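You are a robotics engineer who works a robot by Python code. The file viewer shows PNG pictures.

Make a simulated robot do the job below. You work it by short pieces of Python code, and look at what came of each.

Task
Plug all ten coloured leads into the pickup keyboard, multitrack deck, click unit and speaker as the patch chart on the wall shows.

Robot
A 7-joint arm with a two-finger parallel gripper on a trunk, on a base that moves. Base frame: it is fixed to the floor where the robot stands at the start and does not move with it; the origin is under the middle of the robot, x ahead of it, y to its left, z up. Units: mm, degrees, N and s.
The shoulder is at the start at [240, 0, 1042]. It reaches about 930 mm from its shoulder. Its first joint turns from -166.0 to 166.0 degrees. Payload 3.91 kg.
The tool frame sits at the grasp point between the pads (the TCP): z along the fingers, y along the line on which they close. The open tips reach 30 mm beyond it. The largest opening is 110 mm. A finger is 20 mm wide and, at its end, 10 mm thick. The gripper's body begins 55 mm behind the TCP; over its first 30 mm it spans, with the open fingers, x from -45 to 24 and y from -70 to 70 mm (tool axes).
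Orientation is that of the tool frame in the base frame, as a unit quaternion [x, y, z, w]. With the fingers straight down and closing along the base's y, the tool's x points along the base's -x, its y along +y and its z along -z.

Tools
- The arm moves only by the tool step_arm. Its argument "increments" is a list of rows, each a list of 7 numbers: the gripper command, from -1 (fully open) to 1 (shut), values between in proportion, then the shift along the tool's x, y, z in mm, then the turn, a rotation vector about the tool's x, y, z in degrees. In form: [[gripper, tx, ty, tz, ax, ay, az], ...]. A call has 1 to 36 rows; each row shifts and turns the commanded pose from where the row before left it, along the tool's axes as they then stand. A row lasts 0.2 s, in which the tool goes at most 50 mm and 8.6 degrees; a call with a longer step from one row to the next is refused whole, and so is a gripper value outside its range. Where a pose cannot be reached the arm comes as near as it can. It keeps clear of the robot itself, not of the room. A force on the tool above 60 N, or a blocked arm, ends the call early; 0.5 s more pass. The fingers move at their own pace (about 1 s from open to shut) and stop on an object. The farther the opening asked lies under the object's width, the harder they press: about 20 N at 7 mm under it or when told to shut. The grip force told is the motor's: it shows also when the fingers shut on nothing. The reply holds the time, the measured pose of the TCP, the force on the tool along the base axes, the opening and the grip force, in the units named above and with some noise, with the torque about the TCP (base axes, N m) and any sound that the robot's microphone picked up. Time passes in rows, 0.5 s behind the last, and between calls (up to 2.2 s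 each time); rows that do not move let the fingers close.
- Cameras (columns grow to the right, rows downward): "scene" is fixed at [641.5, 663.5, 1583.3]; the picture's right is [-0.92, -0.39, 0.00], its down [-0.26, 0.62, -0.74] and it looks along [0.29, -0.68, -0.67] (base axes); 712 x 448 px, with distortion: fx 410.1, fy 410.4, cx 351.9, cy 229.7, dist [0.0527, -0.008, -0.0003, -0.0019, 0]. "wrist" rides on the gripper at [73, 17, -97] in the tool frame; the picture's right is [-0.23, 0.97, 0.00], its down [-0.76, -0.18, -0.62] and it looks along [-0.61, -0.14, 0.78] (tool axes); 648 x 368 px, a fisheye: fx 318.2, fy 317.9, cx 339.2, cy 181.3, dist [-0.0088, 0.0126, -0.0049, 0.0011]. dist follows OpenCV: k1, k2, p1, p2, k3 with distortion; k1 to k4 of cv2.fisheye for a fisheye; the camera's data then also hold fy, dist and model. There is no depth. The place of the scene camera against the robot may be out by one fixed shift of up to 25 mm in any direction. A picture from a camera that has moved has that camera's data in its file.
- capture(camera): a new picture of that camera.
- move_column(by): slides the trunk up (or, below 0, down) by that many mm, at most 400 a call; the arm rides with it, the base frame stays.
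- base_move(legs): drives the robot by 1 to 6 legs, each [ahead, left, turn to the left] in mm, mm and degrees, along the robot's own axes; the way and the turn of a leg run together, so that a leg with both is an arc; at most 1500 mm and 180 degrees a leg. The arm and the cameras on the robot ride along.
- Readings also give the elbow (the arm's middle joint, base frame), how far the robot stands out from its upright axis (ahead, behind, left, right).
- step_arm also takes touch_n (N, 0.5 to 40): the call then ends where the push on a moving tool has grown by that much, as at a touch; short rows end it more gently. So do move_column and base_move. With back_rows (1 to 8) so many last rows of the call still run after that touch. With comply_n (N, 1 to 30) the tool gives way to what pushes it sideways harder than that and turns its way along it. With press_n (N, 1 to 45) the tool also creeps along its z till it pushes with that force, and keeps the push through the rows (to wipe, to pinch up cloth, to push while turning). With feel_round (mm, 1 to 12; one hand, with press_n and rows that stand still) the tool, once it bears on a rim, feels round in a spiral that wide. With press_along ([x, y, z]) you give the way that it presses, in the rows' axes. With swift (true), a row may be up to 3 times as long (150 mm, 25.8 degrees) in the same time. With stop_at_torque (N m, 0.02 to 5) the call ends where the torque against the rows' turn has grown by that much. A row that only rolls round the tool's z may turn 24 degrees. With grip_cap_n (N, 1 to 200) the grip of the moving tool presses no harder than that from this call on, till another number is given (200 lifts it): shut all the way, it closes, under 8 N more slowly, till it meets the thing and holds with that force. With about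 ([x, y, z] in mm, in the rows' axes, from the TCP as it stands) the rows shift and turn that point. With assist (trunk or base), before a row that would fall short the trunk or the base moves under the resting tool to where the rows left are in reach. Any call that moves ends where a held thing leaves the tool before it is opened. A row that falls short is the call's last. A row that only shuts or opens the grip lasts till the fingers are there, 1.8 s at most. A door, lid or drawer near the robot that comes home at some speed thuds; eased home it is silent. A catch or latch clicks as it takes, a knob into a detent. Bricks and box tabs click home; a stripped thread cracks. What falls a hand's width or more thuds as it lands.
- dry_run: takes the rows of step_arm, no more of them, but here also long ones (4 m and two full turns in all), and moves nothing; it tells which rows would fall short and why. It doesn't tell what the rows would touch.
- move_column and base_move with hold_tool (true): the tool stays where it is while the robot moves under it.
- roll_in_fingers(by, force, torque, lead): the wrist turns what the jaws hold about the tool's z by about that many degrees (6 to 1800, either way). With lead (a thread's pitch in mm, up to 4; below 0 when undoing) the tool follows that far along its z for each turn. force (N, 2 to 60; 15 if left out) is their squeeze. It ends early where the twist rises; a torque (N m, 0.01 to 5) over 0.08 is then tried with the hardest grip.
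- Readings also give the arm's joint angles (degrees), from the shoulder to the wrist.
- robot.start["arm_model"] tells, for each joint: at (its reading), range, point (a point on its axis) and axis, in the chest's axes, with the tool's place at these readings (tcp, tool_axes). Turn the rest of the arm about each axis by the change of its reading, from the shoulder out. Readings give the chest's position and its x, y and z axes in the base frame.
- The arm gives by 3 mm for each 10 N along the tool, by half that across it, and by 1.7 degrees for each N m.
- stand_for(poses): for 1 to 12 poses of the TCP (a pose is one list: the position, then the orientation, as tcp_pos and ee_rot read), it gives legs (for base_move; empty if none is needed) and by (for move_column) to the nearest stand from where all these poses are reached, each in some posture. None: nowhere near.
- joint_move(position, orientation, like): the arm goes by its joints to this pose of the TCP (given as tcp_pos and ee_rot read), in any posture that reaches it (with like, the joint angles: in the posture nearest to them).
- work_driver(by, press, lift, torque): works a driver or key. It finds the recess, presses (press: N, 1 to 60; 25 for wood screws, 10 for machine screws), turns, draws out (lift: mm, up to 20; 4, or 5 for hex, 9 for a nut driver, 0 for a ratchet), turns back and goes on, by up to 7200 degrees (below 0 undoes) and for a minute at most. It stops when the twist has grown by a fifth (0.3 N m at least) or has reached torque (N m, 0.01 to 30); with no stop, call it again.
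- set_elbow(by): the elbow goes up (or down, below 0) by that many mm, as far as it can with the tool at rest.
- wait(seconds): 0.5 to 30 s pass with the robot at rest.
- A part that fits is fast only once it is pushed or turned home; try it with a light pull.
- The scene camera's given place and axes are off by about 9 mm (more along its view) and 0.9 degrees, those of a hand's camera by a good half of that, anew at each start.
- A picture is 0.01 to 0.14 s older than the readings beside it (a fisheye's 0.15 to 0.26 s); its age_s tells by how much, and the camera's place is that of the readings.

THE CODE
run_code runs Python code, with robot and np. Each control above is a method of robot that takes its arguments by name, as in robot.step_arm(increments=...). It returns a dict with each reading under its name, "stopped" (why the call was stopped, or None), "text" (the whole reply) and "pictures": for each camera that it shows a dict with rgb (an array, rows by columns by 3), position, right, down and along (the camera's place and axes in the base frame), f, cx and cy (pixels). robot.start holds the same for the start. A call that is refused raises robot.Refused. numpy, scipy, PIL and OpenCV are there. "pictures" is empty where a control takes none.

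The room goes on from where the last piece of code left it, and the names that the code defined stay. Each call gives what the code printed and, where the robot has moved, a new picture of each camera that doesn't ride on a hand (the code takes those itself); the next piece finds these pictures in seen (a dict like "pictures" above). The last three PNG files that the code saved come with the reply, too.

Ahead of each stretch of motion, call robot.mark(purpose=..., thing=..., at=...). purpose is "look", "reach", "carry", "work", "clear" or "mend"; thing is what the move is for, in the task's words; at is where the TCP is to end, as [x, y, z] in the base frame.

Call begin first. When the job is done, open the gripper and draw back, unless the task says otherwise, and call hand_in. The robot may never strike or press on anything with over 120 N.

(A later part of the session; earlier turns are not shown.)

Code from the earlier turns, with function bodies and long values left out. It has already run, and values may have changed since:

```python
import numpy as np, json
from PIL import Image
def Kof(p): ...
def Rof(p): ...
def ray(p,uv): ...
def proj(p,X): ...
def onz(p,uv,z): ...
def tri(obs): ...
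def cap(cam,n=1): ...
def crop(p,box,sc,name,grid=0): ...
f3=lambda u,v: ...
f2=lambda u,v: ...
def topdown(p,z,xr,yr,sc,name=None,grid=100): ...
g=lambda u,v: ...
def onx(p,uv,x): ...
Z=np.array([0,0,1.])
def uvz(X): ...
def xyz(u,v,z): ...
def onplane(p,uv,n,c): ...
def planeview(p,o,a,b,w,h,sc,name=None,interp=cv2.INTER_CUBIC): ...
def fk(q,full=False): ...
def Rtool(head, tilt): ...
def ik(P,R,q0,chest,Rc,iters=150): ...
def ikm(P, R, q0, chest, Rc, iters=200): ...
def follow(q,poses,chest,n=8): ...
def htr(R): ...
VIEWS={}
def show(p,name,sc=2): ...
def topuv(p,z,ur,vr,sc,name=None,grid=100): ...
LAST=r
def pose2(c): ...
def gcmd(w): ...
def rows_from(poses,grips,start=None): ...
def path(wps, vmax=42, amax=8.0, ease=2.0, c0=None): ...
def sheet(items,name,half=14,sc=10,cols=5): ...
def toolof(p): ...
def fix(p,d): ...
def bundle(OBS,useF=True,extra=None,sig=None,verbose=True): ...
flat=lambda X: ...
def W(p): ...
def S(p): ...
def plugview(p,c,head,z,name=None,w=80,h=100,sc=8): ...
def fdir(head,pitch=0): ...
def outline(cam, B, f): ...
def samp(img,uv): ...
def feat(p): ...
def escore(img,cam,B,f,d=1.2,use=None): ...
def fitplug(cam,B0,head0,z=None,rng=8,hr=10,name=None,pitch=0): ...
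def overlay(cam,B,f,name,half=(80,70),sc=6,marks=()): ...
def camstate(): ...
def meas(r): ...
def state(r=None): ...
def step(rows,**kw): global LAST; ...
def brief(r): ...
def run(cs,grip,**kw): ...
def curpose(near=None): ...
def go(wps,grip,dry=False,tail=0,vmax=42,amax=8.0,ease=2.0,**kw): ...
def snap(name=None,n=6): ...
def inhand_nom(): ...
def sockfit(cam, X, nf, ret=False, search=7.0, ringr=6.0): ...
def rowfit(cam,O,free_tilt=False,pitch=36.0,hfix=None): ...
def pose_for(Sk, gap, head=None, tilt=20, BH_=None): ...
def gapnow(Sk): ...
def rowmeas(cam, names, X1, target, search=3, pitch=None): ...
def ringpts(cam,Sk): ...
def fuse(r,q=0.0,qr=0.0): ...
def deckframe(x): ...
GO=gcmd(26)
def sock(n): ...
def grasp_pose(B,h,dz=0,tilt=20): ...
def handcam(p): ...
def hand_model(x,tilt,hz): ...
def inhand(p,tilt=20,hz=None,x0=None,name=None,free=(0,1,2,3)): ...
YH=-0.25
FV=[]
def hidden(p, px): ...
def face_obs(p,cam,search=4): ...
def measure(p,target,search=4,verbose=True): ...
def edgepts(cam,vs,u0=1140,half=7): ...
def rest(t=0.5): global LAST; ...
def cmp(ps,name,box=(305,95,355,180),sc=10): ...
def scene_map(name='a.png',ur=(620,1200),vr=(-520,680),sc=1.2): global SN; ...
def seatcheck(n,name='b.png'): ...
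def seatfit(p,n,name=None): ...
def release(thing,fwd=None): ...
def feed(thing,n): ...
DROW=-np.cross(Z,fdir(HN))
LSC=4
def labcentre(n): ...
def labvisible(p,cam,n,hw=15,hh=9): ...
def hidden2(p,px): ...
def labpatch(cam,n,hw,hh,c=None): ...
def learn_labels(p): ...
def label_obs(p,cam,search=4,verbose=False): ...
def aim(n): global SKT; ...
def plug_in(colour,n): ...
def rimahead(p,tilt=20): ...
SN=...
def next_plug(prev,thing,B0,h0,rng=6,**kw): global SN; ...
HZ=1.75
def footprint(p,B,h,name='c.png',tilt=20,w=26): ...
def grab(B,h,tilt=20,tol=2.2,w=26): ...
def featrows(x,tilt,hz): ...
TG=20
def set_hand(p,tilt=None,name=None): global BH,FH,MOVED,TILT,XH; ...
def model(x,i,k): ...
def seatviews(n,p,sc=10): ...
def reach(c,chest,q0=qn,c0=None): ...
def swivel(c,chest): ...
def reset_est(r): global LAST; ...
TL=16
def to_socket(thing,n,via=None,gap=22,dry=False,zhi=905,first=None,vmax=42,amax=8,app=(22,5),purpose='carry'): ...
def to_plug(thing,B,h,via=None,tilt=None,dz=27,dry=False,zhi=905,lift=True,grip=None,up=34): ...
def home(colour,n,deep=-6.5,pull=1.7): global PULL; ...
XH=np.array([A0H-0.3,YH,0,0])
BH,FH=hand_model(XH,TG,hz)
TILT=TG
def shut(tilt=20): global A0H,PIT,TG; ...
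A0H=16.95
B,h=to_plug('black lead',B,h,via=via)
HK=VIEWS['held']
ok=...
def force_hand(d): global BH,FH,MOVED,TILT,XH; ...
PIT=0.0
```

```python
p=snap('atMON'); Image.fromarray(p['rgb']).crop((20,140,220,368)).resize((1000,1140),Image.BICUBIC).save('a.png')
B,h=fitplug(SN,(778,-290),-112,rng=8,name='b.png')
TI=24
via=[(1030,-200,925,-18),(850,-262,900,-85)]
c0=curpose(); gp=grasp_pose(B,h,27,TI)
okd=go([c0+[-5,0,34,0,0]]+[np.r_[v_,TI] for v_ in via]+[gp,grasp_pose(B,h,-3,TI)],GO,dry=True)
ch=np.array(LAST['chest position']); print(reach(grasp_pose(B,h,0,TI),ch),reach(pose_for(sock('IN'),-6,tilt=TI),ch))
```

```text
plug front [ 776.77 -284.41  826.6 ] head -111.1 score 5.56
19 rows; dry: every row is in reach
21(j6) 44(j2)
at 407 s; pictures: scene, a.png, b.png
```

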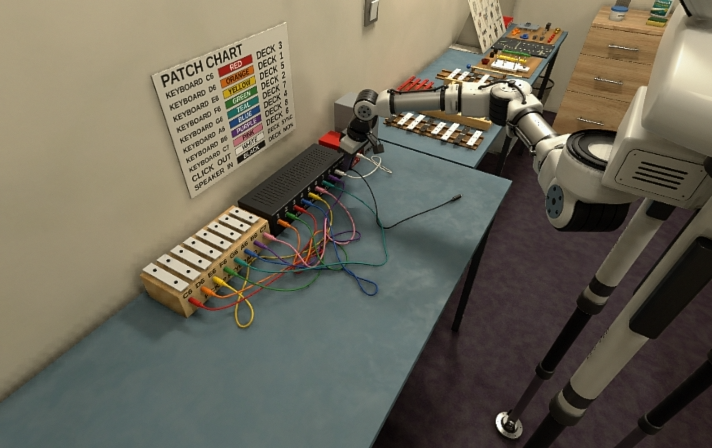

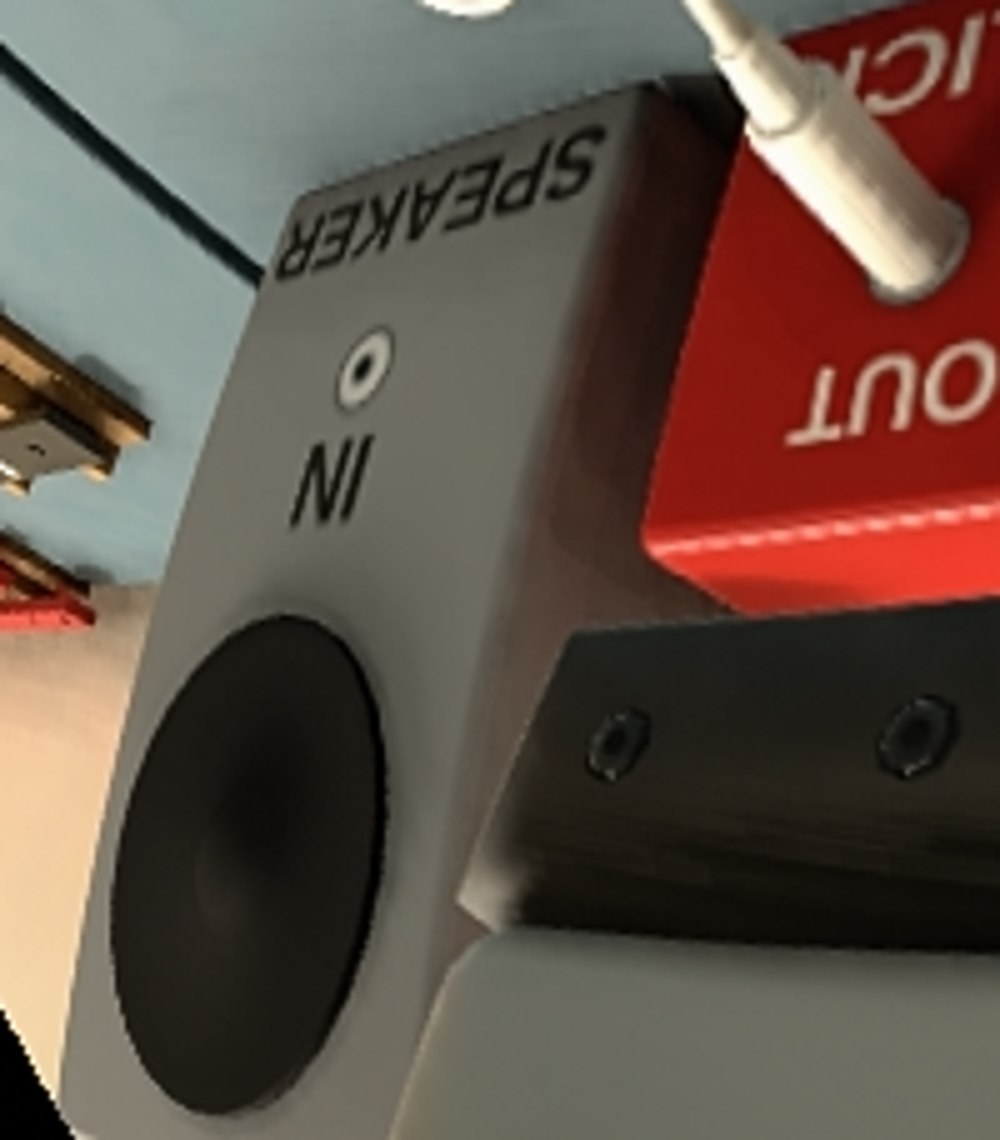

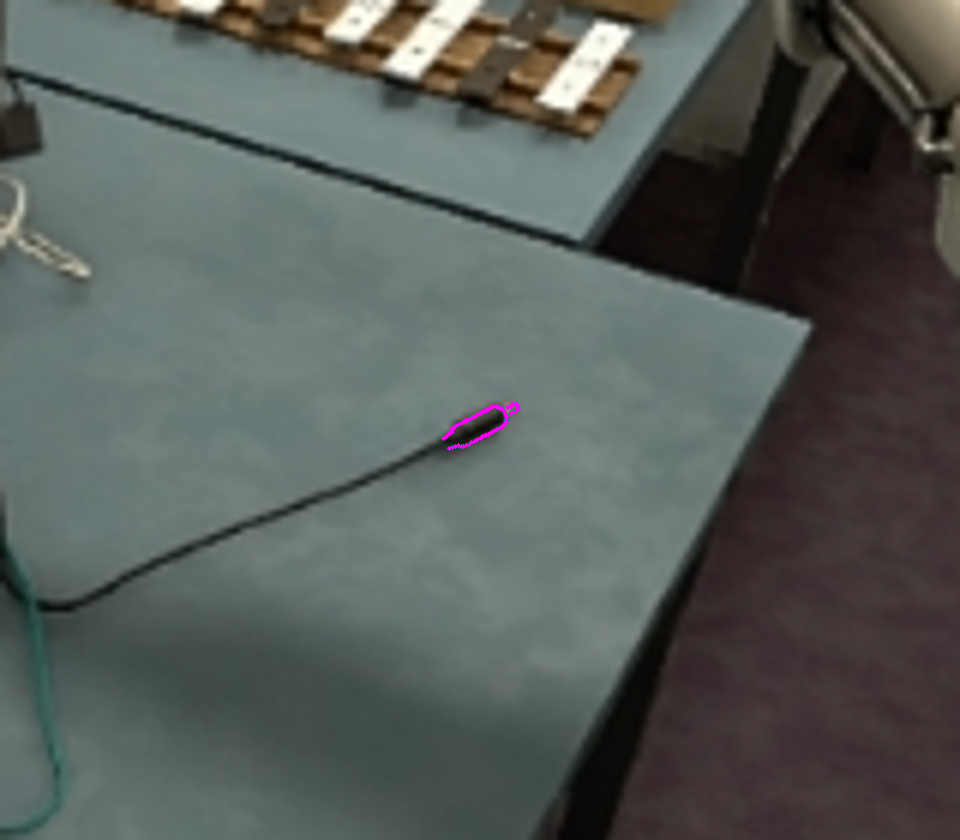

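```python
Sk,sd=measure(p,'MON'); mc=dict(p['mapcam']); 
SI=xyz(*sock('IN'))
im=planeview(mc,SI-DROW*55+Z*35,DROW,-Z,110,80,8); Image.fromarray(im).save('d.png'); MC_IN=mc; IMIN=im
print(uvz(DROW),LSC, uvz(labcentre('IN')))
release('black lead')
B,h=to_plug('black lead',B,h,via=via,tilt=TI)
Image.fromarray(IMIN).save('d.png')
```

```text
face IN:0.1 Ld7:1.1 Ld8:0.6 LSYNC:1.2 Ld6:0.4 LOUT:0.2 LIN:0.5 | shift [-1.87  0.48  0.06] turn [-0.11  0.   -0.17] sd [0.08 0.05 0.05]
[ 0.02 -1.    0.  ] 4 [1142.8  -371.72  882.7 ]
t408.3 F [1121.32 -178.93  862.14] head 1.09 tilt 16.05 roll 0.05 inn [ 0.4  0.4 -0.3] f [-0.6 -0.5 -0.2] w 25.7 gf 0.0 q [  58.   94. -102.   77.   91.  -64.   19.] 
18 rows; dry: every row is in reach
t412.6 F [ 782.8  -271.35  851.36] head -110.90 tilt 24.15 roll -0.01 inn [ 0.7 -1.5  0.1] f [-0.2 -0.2 -0.4] w 25.7 gf 0.0 q [  90.  103. -110.  125.   76.  -86.  147.] 
   > mean force: [-0.02, -0.34, -0.26]
plug front [ 779.07 -288.15  826.6 ] head -112.2 score 5.45
at 413 s; pictures: scene, b.png, c.png, d.png
```

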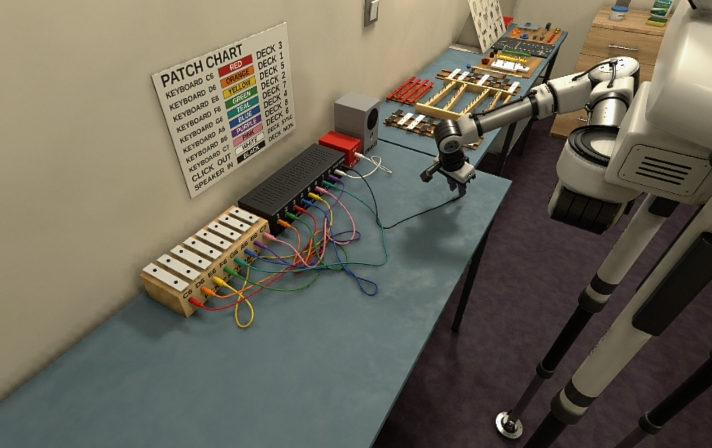

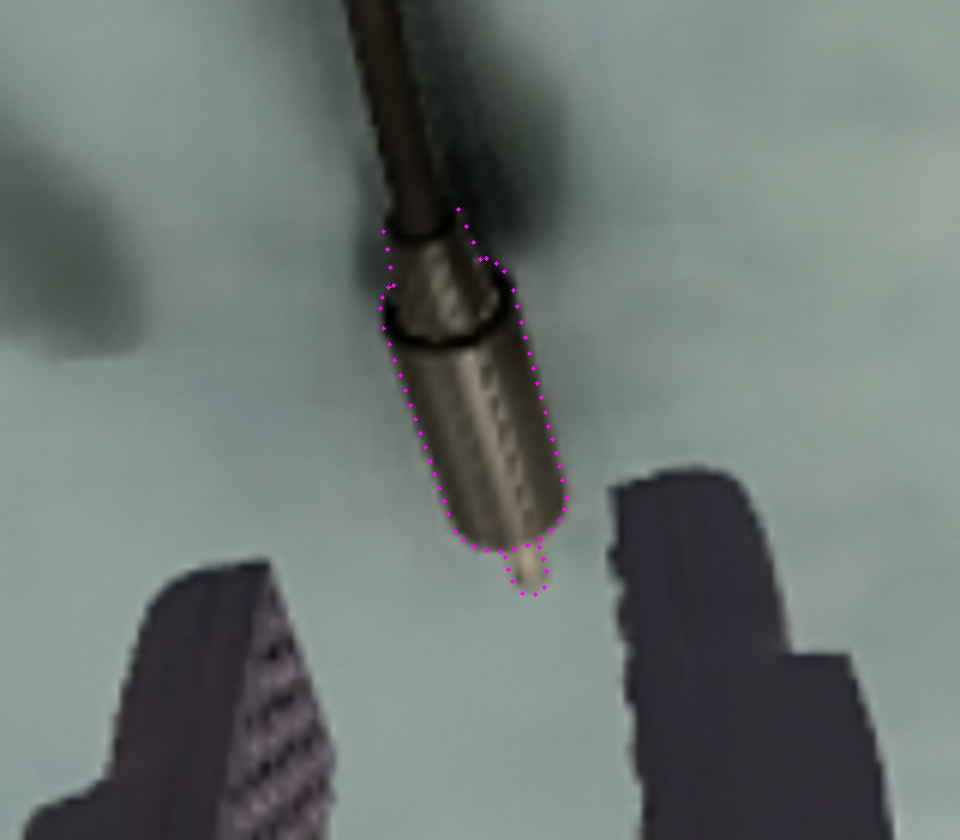

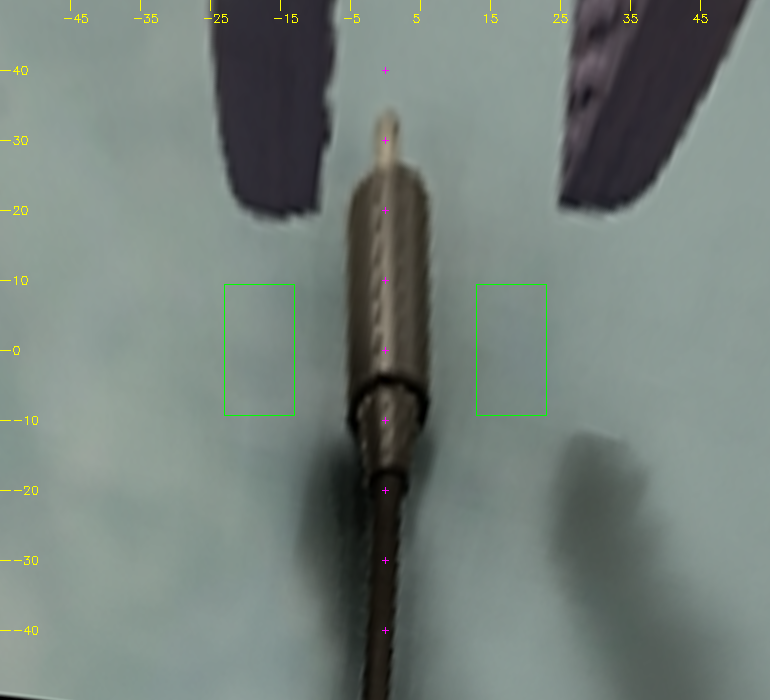

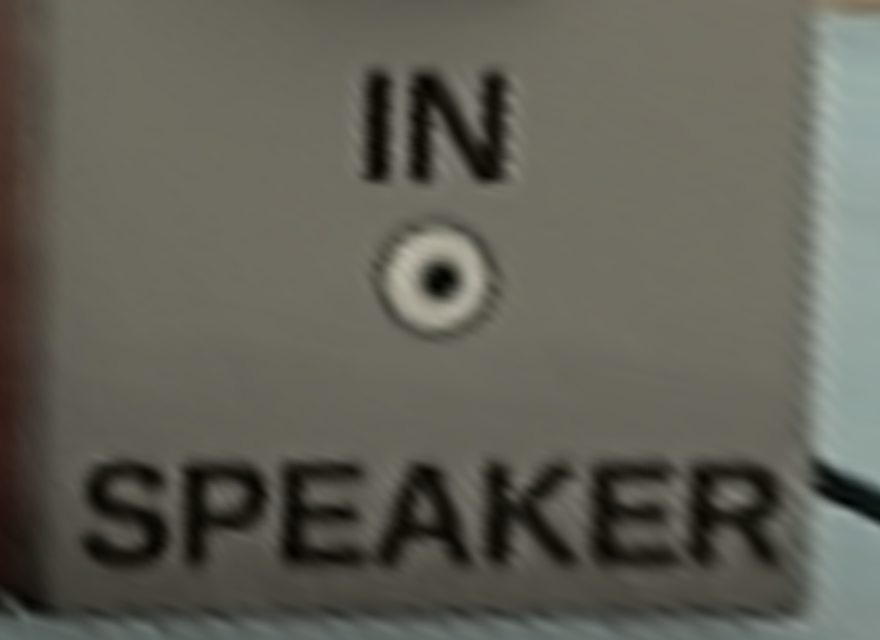

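```python
ok=grab(B,h,tilt=TI); print(ok,A0H); HK2=VIEWS['held']
cmp([HK,HK2,FV[2]],'b.png')
```

```text
t415.4 F [ 784.28 -273.54  824.14] head -112.23 tilt 24.05 roll -0.06 inn [-1.2  1.   0. ] f [-0.1 -0.4  0.8] w 25.7 gf 0.2 q [  89.  100. -113.  123.   73.  -85.  149.] STOP
   > stopped in row 11: the force on the tool changed by as much as was asked; the commanded pose now lies on the row's line, as far along as the tool got
t416.3 F [ 784.05 -273.38  824.13] head -112.26 tilt 24.05 roll -0.08 inn [-0.7  0.5 -0. ] f [ 0.7  0.1 -0.5] w 10.7 gf 19.9 q [  89.  100. -113.  123.   73.  -85.  149.] 
   > mean force: [-0.19, 0.06, -0.2]
rim 16.55 (q 40), at grasp 16.55
True 16.55000000000008
at 416 s; pictures: scene, c.png, b.png
```

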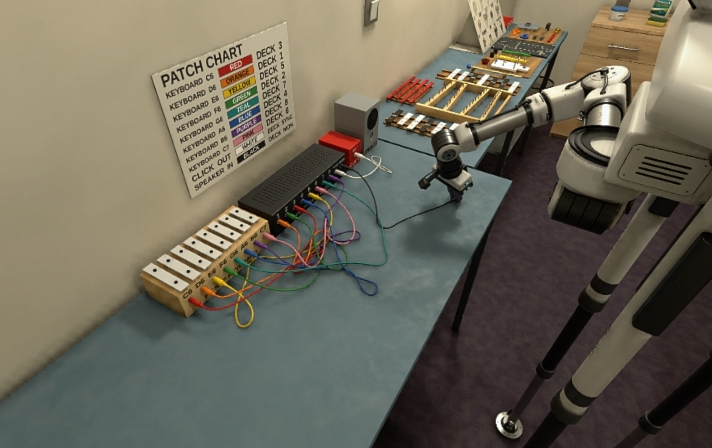

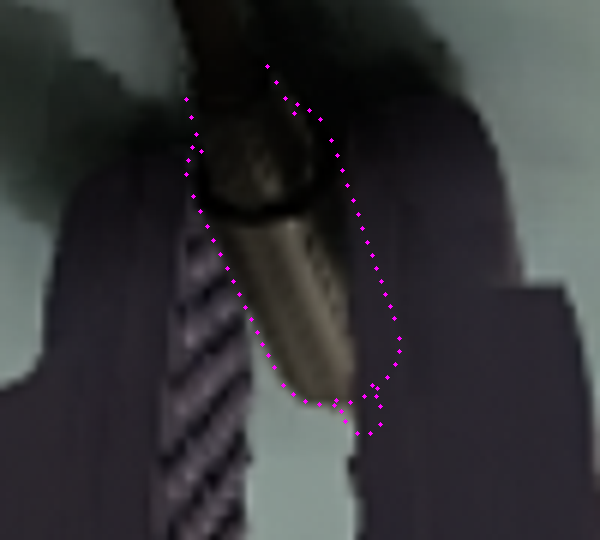

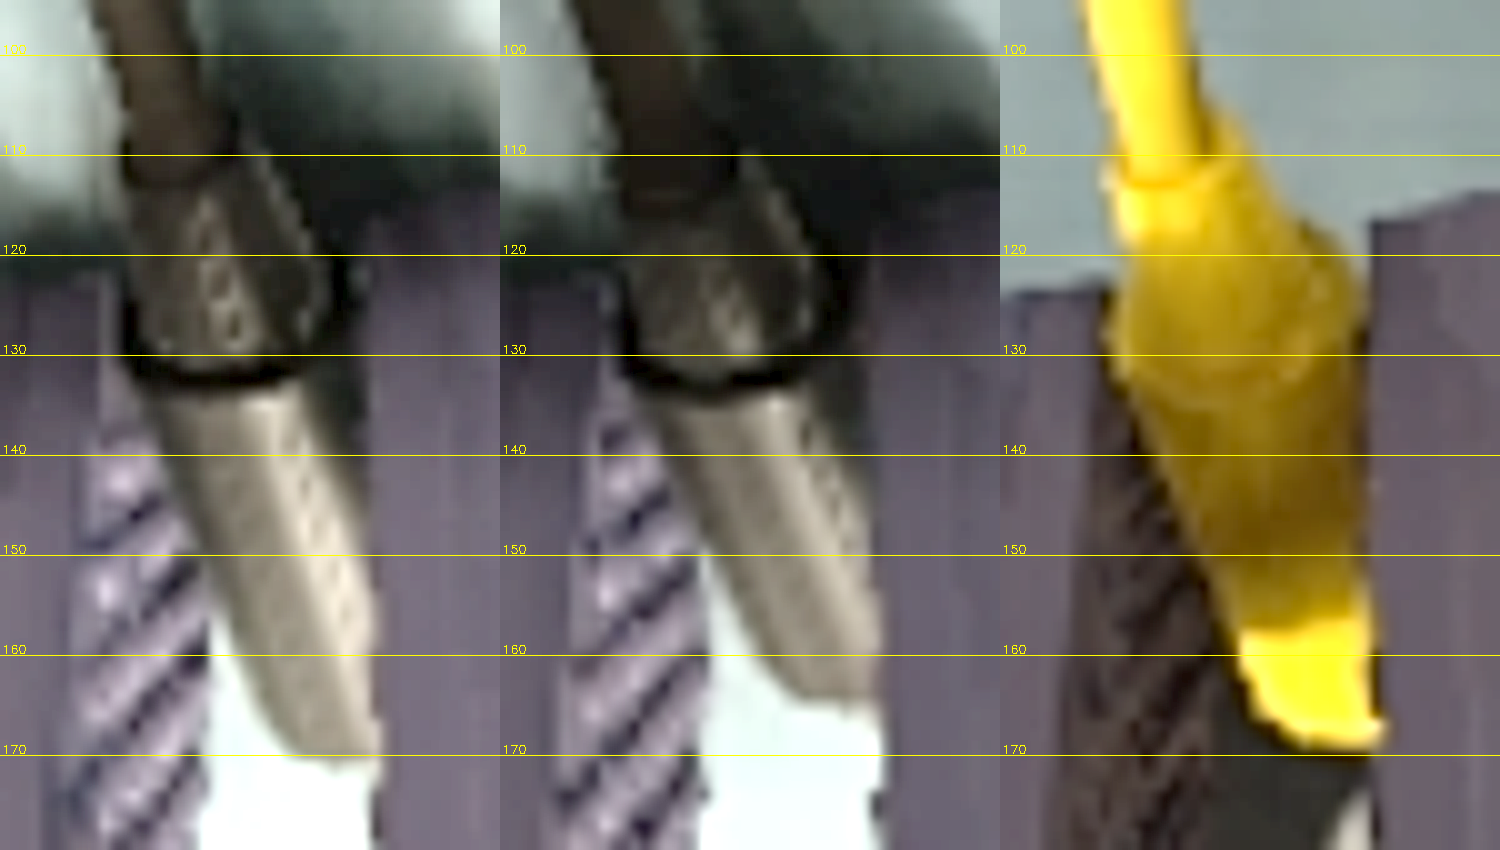

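```python
c0=curpose(); Sk0=sock('IN'); e=pose_for(Sk0+[0,7,0],27,tilt=TILT); b=pose_for(Sk0+[0,9,0],41,tilt=TILT); b[2]+=10
a=c0+[4,0,30,3,0]
wps=[a,[850,-275,895,-72,TILT],[955,-315,918,-26,TILT],[1040,-350,908,-4,TILT],b,e]
if go(wps,1,dry=True,vmax=24,amax=7):
    robot.mark(purpose='carry',thing='black lead',at=list(pose2(e)[0]))
    r=go(wps,1,tail=4,vmax=24,amax=7,ease=3)
    p=snap('atIN'); show(p,'a.png'); cmp([HK2,p],'b.png',box=(305,95,365,205),sc=9); print(rimahead(p,TG))
    cam=W(p); im=planeview(cam,SI-DROW*55+Z*35,DROW,-Z,110,80,8); Image.fromarray(im).save('c.png')
```

```text
23 rows; dry: every row is in reach
t418.4 F [ 831.72 -274.6   888.72] head -81.51 tilt 23.93 roll -0.06 inn [0. 0. 0.] f [-0.8 -0.5  0.1] w 0.2 gf 15.8 q [  92.  107. -105.  126.   73.  -79.  119.] STOP
   > stopped in row 9: the held thing left the tool; the commanded pose is now the measured one
(np.float64(12.200000000000017), np.float32(0.99841136))
at 418 s; pictures: scene, a.png, b.png, c.png
```

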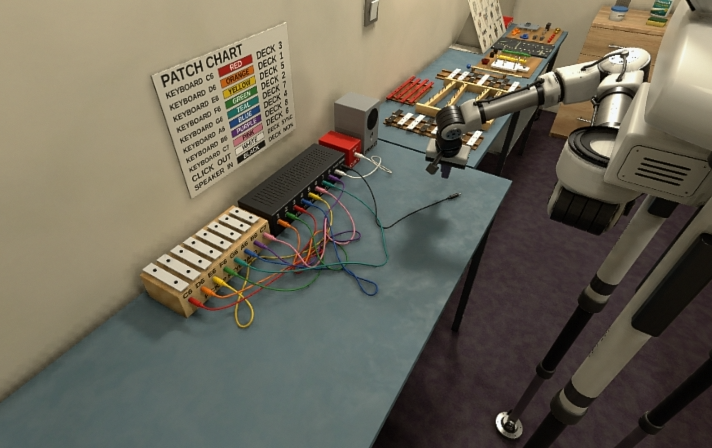

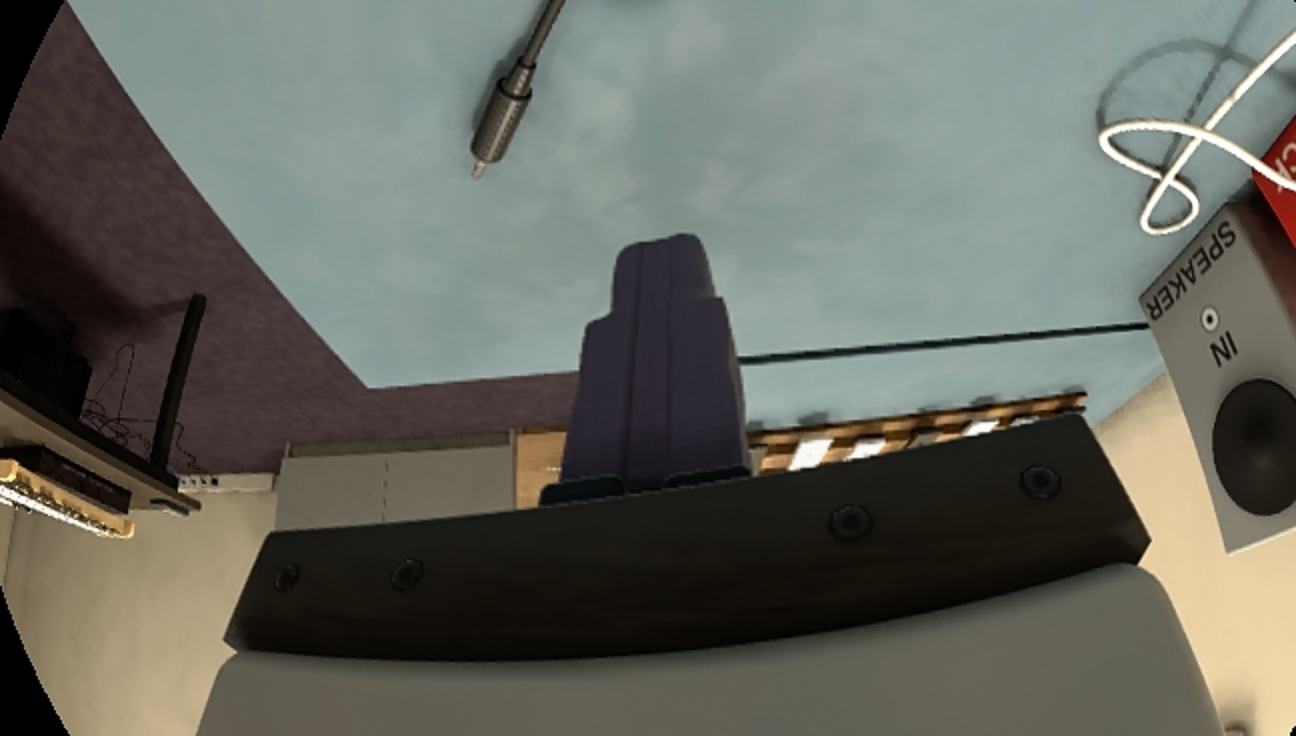

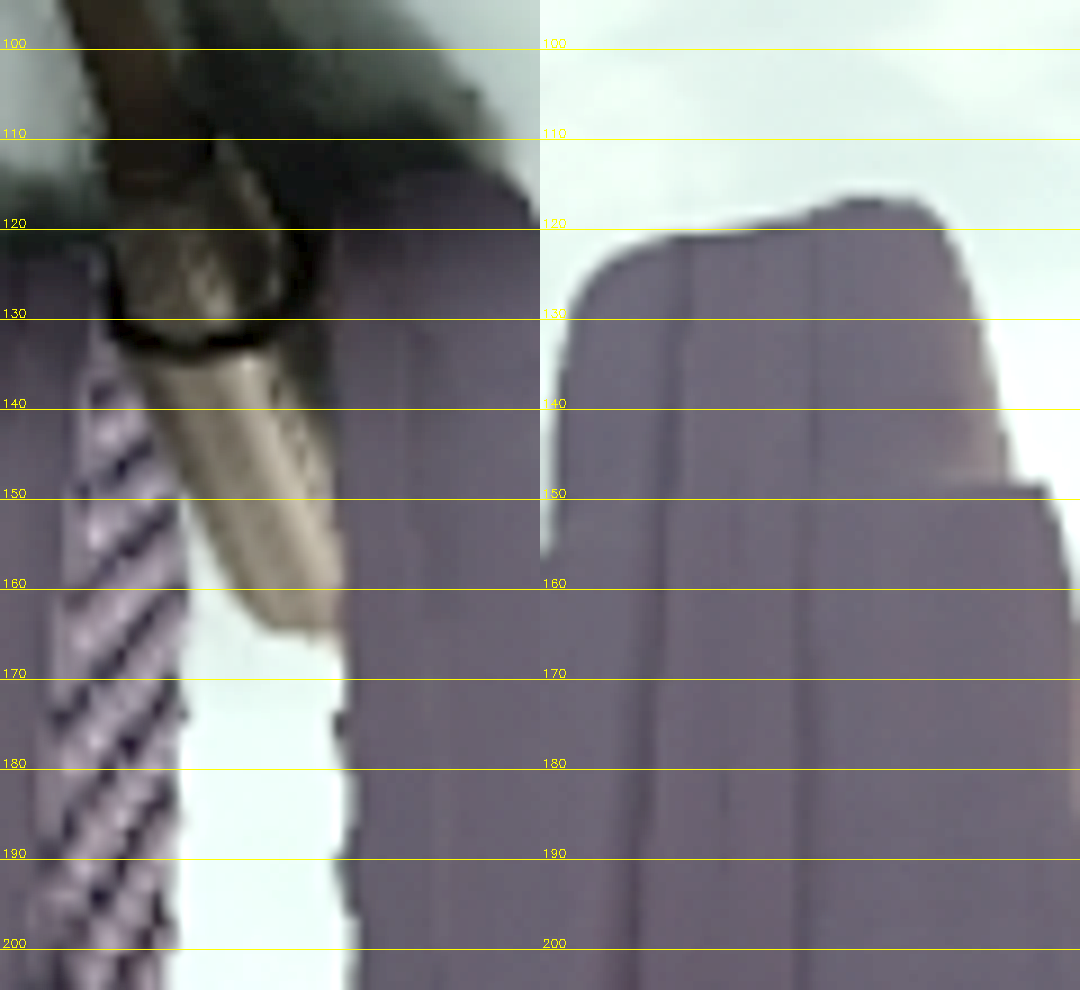

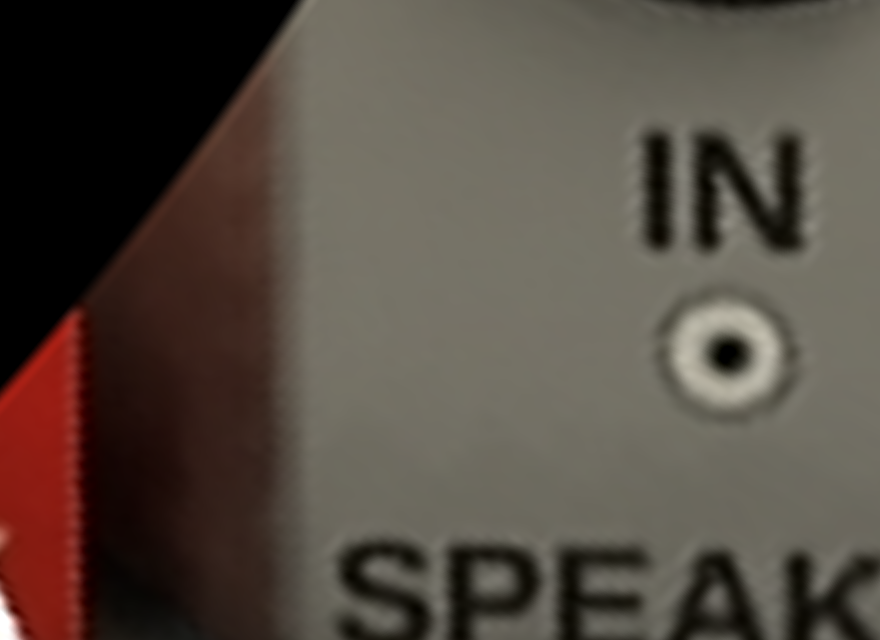

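```python
rest(0.5)
scene_map('a.png')
p=snap(); show(p,'b.png')
print([k for k in VIEWS])
```

```text
t418.9 F [ 831.82 -274.43  888.55] head -81.48 tilt 23.91 roll -0.06 inn [ 0.2  0.3 -0.3] f [-0.   0.3 -0.4] w 0.2 gf 15.5 q [  92.  107. -105.  126.   73.  -79.  119.] 
   > mean force: [0.2, 0.15, 0.32]
['w0', 'w1', 'w2', 'w3', 's', 'w4', 'w5', 'w6', 'w7', 'w8', 'w9', 'w10', 'w11', 'w12', 'held', 'seat', 'pre', 'atMON', 'atIN']
at 419 s; pictures: scene, a.png, b.png
```

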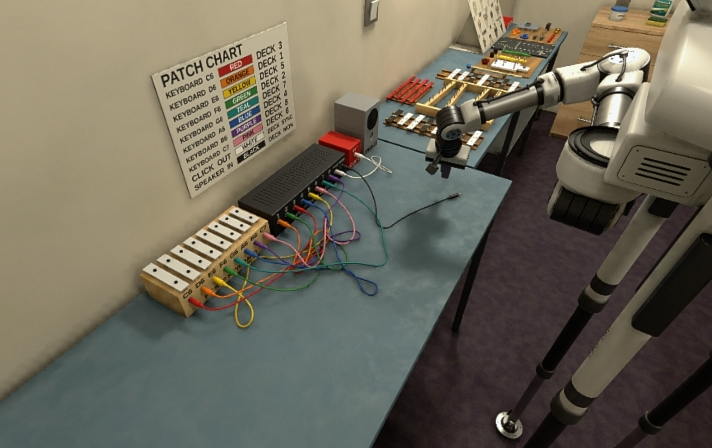

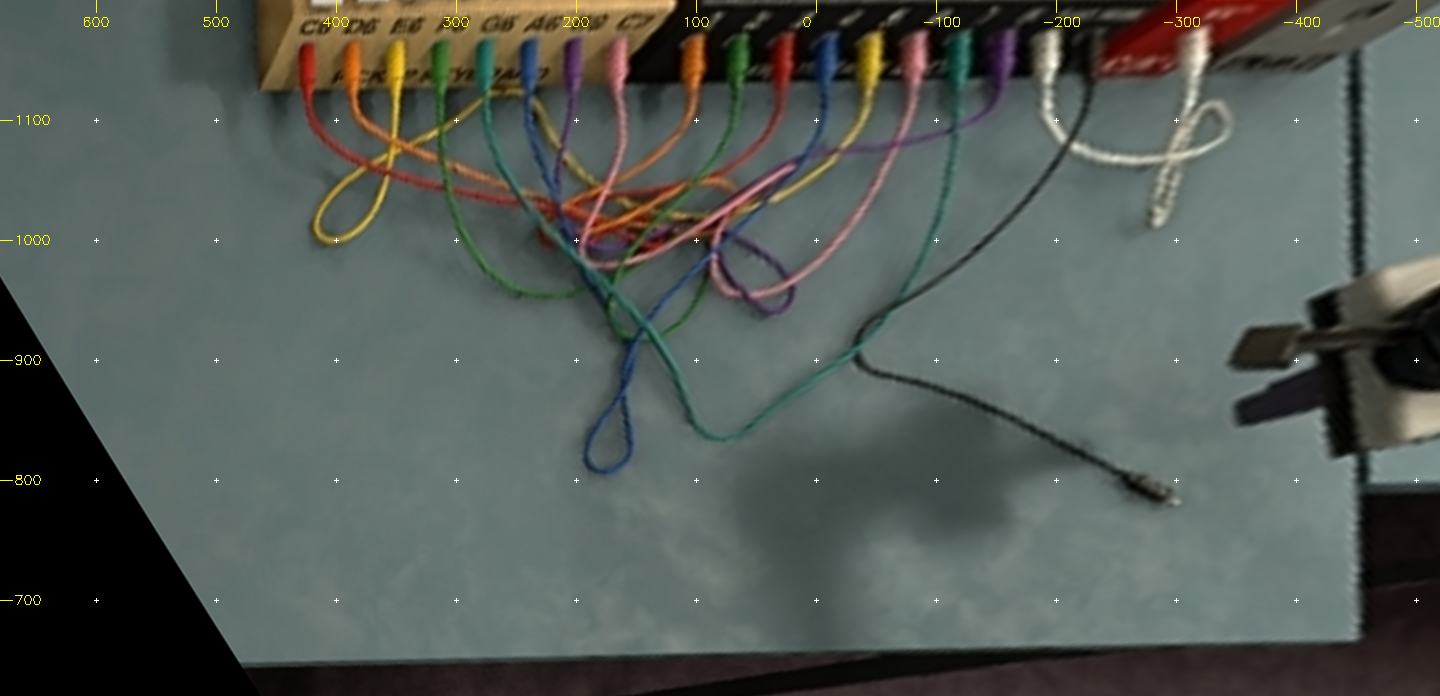

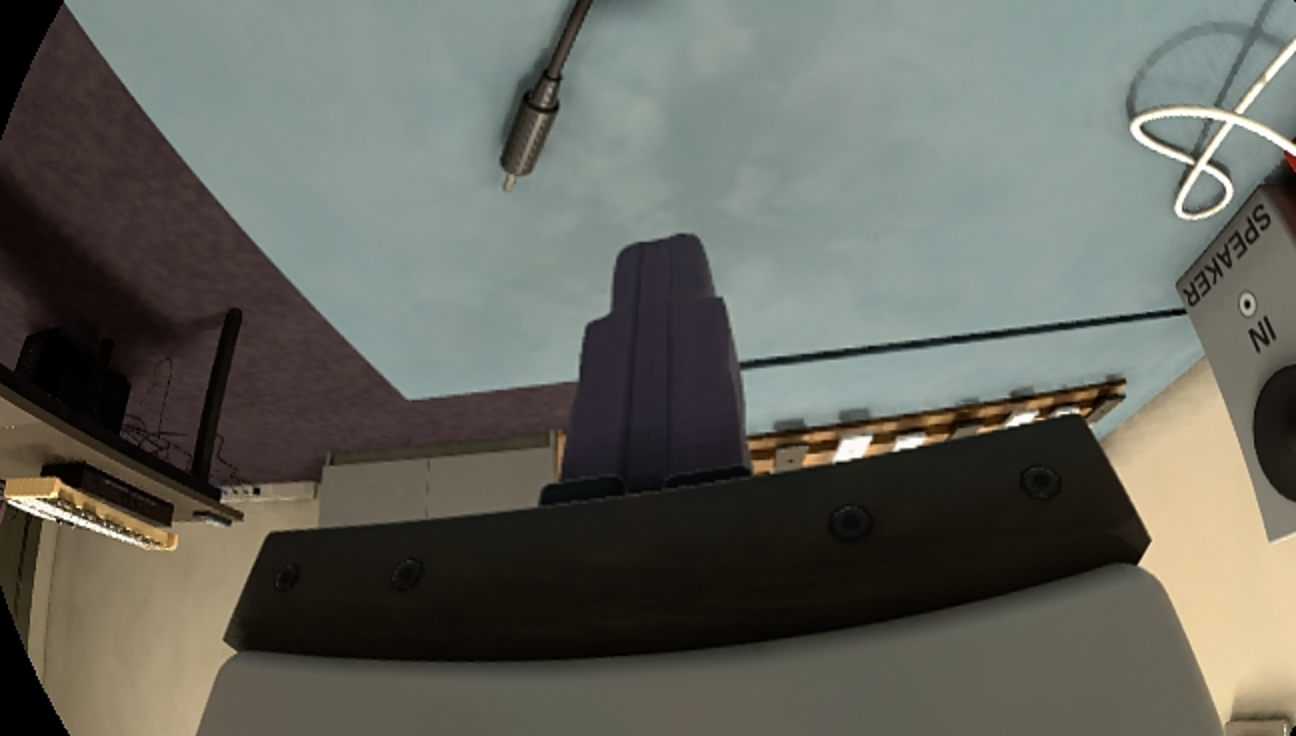

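```python
B,h=fitplug(W(p),(787,-291),-117,rng=8,name='b.png')
BACK=16.0
c0=curpose(); gp=grasp_pose(B,h,27,TL); m=(c0+gp)/2; m[2]=878
if go([m,gp,grasp_pose(B,h,-3,TL)],GO,dry=True):
    robot.mark(purpose='mend',thing='black lead',at=list(pose2(grasp_pose(B,h,0,TL))[0]))
    go([m,gp],GO,tail=3)
    p=snap('pre'); show(p,'a.png'); B,h=fitplug(W(p),B,h,rng=6,hr=10,name='b.png'); footprint(p,B,h,tilt=TL)
```

```text
plug front [ 787.42 -290.34  826.6 ] head -119.6 score 5.58
8 rows; dry: every row is in reach
t421.0 F [ 795.69 -276.32  849.87] head -119.52 tilt 16.02 roll -0.07 inn [ 1.   0.3 -0.2] f [-0.3  0.3  0.2] w 26.1 gf 0.1 q [  93.  100. -107.  119.   82.  -84.  146.] 
   > mean force: [-0.37, -0.06, -0.11]
plug front [ 787.97 -288.9   826.6 ] head -120.1 score 5.35
at 421 s; pictures: scene, a.png, b.png, c.png
```

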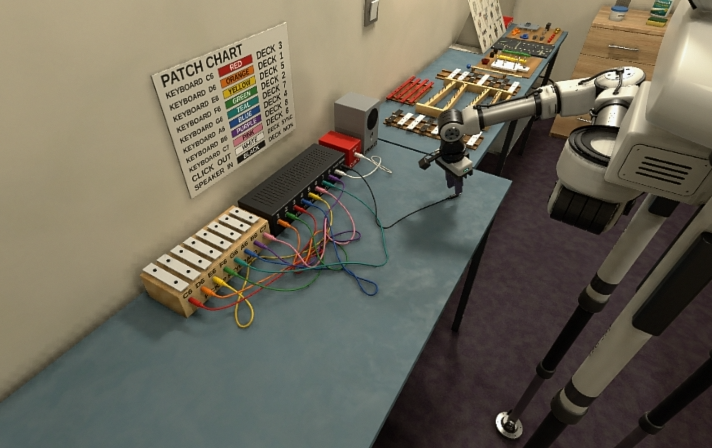

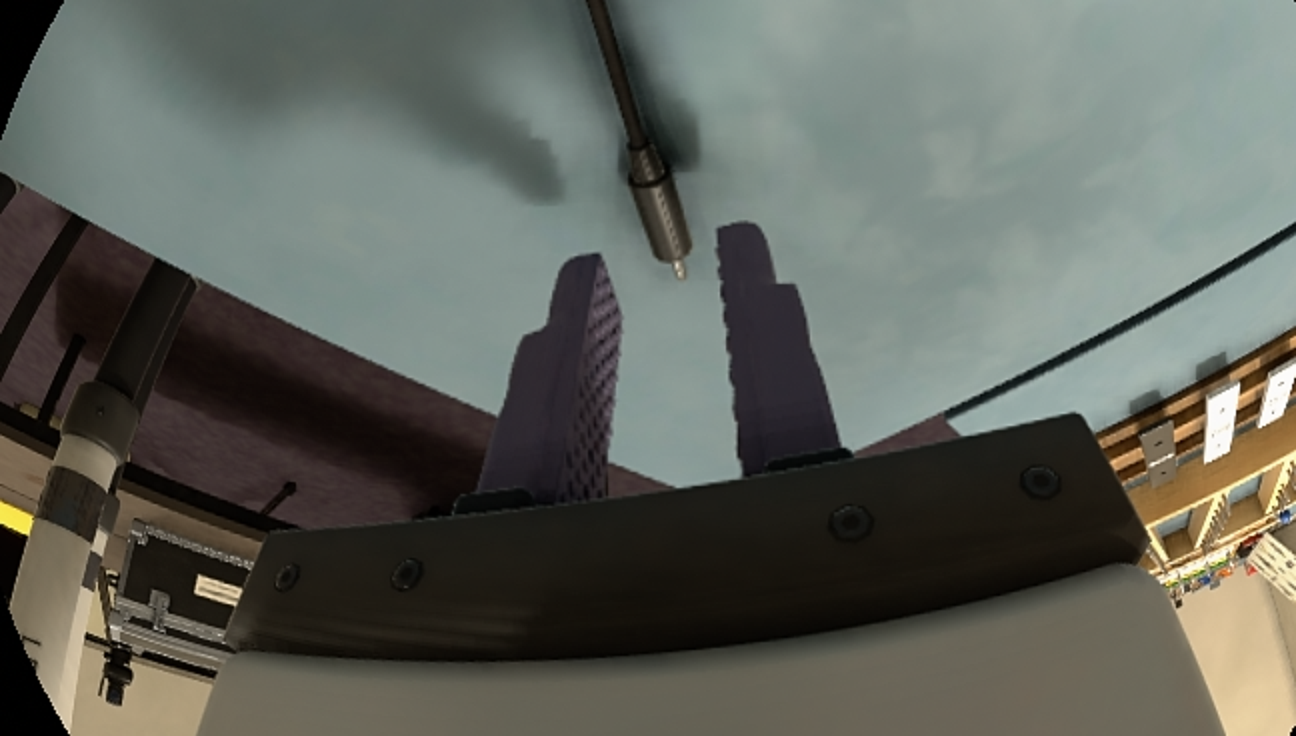

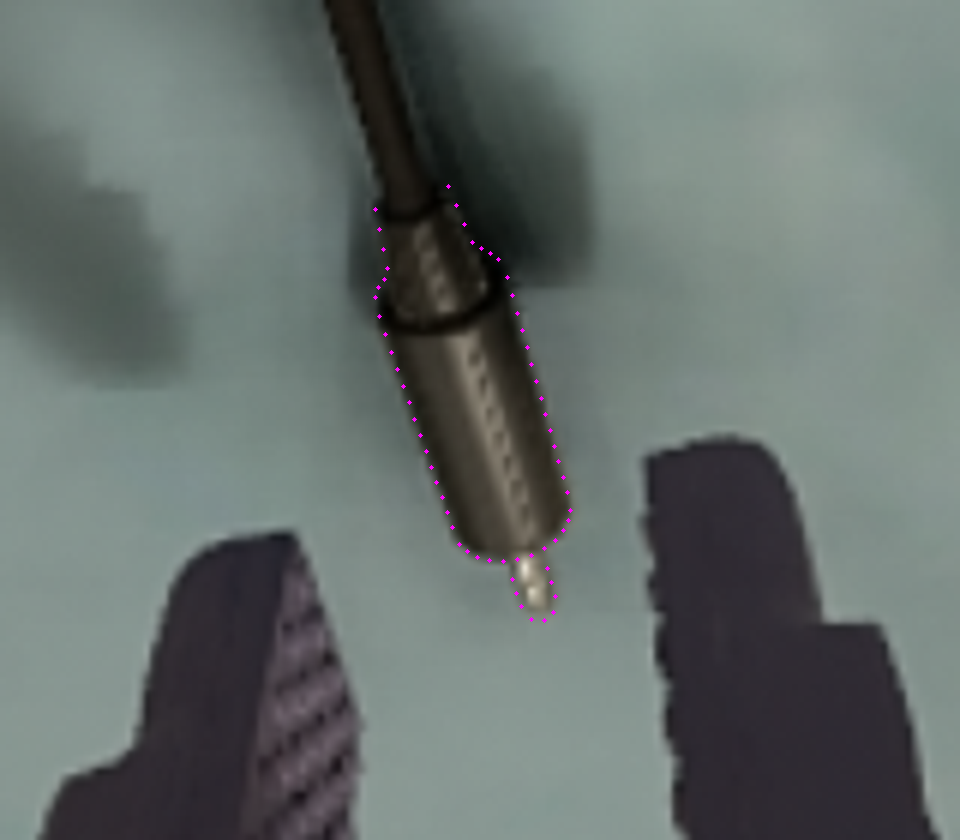

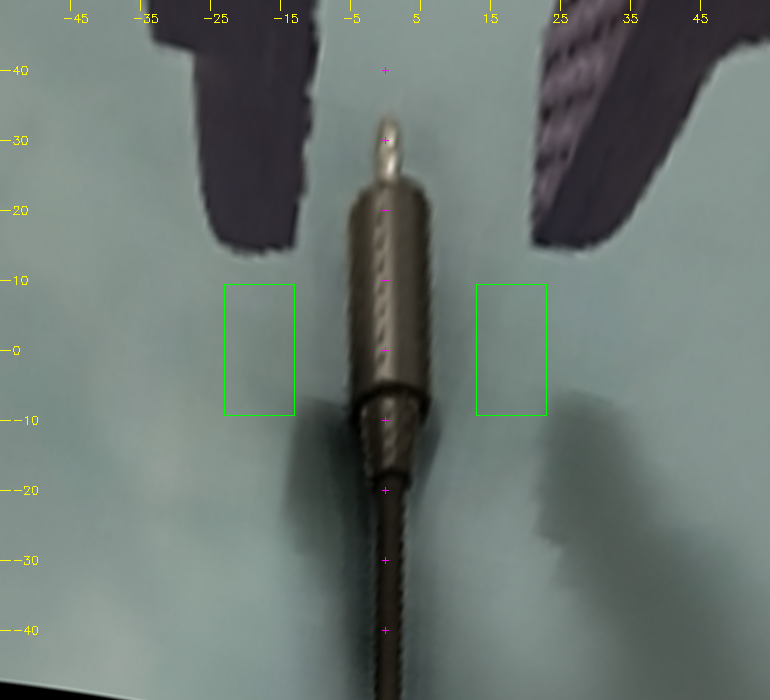

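```python
ok=grab(B,h,tilt=TL); print(ok,A0H); HK2=VIEWS['held']
cmp([HK,HK2,FV[-2]],'b.png')
```

```text
t423.7 F [ 795.68 -275.58  823.39] head -120.03 tilt 15.99 roll -0.04 inn [-1.1 -1.7  0. ] f [0.3 0.5 0.1] w 26.1 gf 0.1 q [  92.   97. -110.  118.   78.  -83.  148.] STOP
   > stopped in row 11: the force on the tool changed by as much as was asked; the commanded pose now lies on the row's line, as far along as the tool got
t424.7 F [ 795.53 -275.85  823.39] head -119.96 tilt 15.99 roll -0.06 inn [-0.7 -1.2 -0. ] f [ 0.6 -0.2  0.4] w 11.0 gf 20.0 q [  92.   97. -110.  118.   78.  -83.  148.] 
   > mean force: [0.07, -0.16, 0.02]
rim 17.65 (q 43), at grasp 17.65
True 17.650000000000095
at 425 s; pictures: scene, c.png, b.png
```

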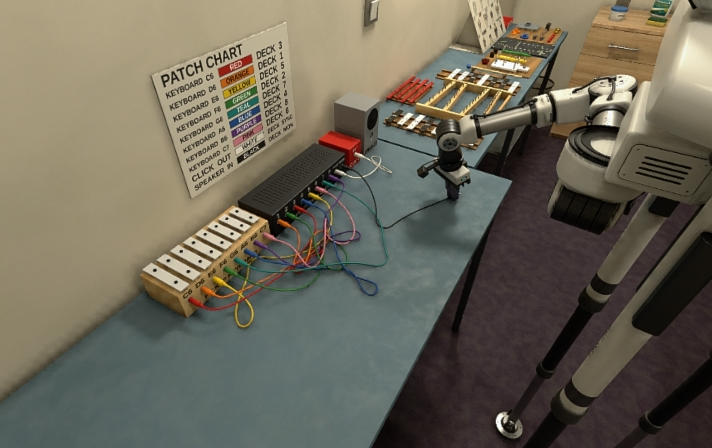

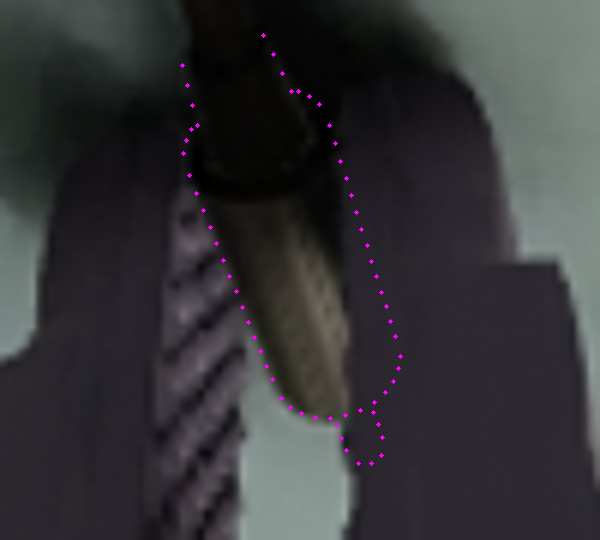

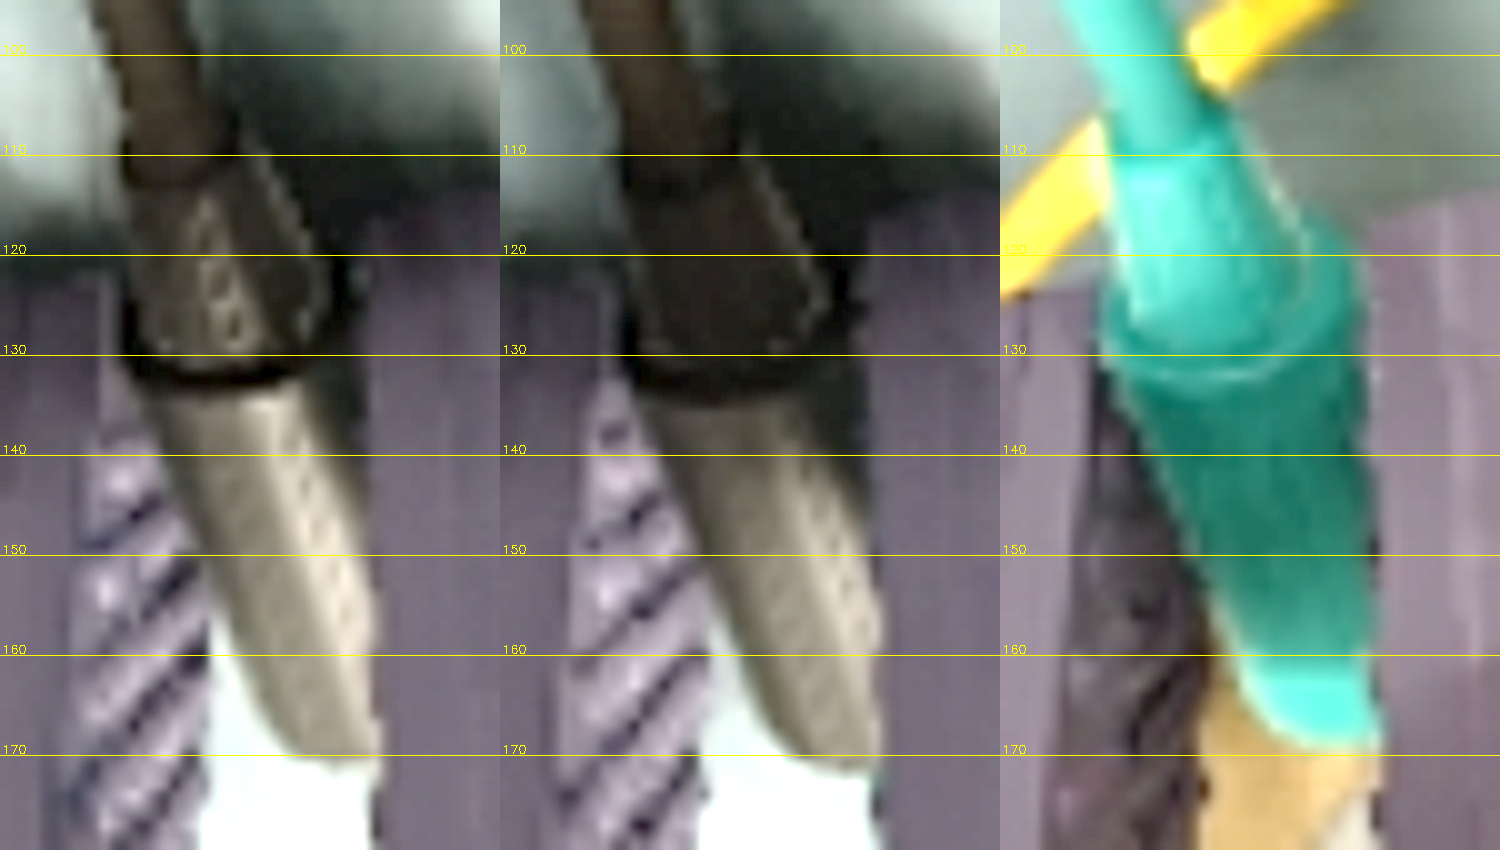

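```python
c0=curpose(); Sk0=sock('IN'); e=pose_for(Sk0+[0,7,0],26,tilt=TILT); b=pose_for(Sk0+[0,9,0],40,tilt=TILT); b[2]+=10
a=c0+[4,3,28,3,0]
wps=[a,[855,-268,893,-76,TILT],[955,-310,915,-27,TILT],[1040,-350,905,-4,TILT],b,e]
if go(wps,1,dry=True,vmax=22,amax=6.5):
    robot.mark(purpose='carry',thing='black lead',at=list(pose2(e)[0]))
    r=go(wps,1,tail=4,vmax=22,amax=6.5,ease=3)
    p=snap('atIN'); show(p,'a.png'); cmp([HK2,p],'b.png',box=(305,95,365,205),sc=9); print(rimahead(p,TG))
    cam=W(p); im=planeview(cam,SI-DROW*55+Z*35,DROW,-Z,110,80,8); Image.fromarray(im).save('c.png')
```

```text
25 rows; dry: every row is in reach
t426.7 F [ 830.61 -268.67  881.93] head -93.46 tilt 15.92 roll -0.15 inn [0. 0. 0.] f [-0.4  0.2 -0.5] w 0.0 gf 15.7 q [  92.  101. -103.  121.   80.  -82.  124.] STOP
   > stopped in row 8: the held thing left the tool; the commanded pose is now the measured one
(np.float64(18.600000000000108), np.float32(0.74800915))
at 427 s; pictures: scene, a.png, b.png, c.png
```

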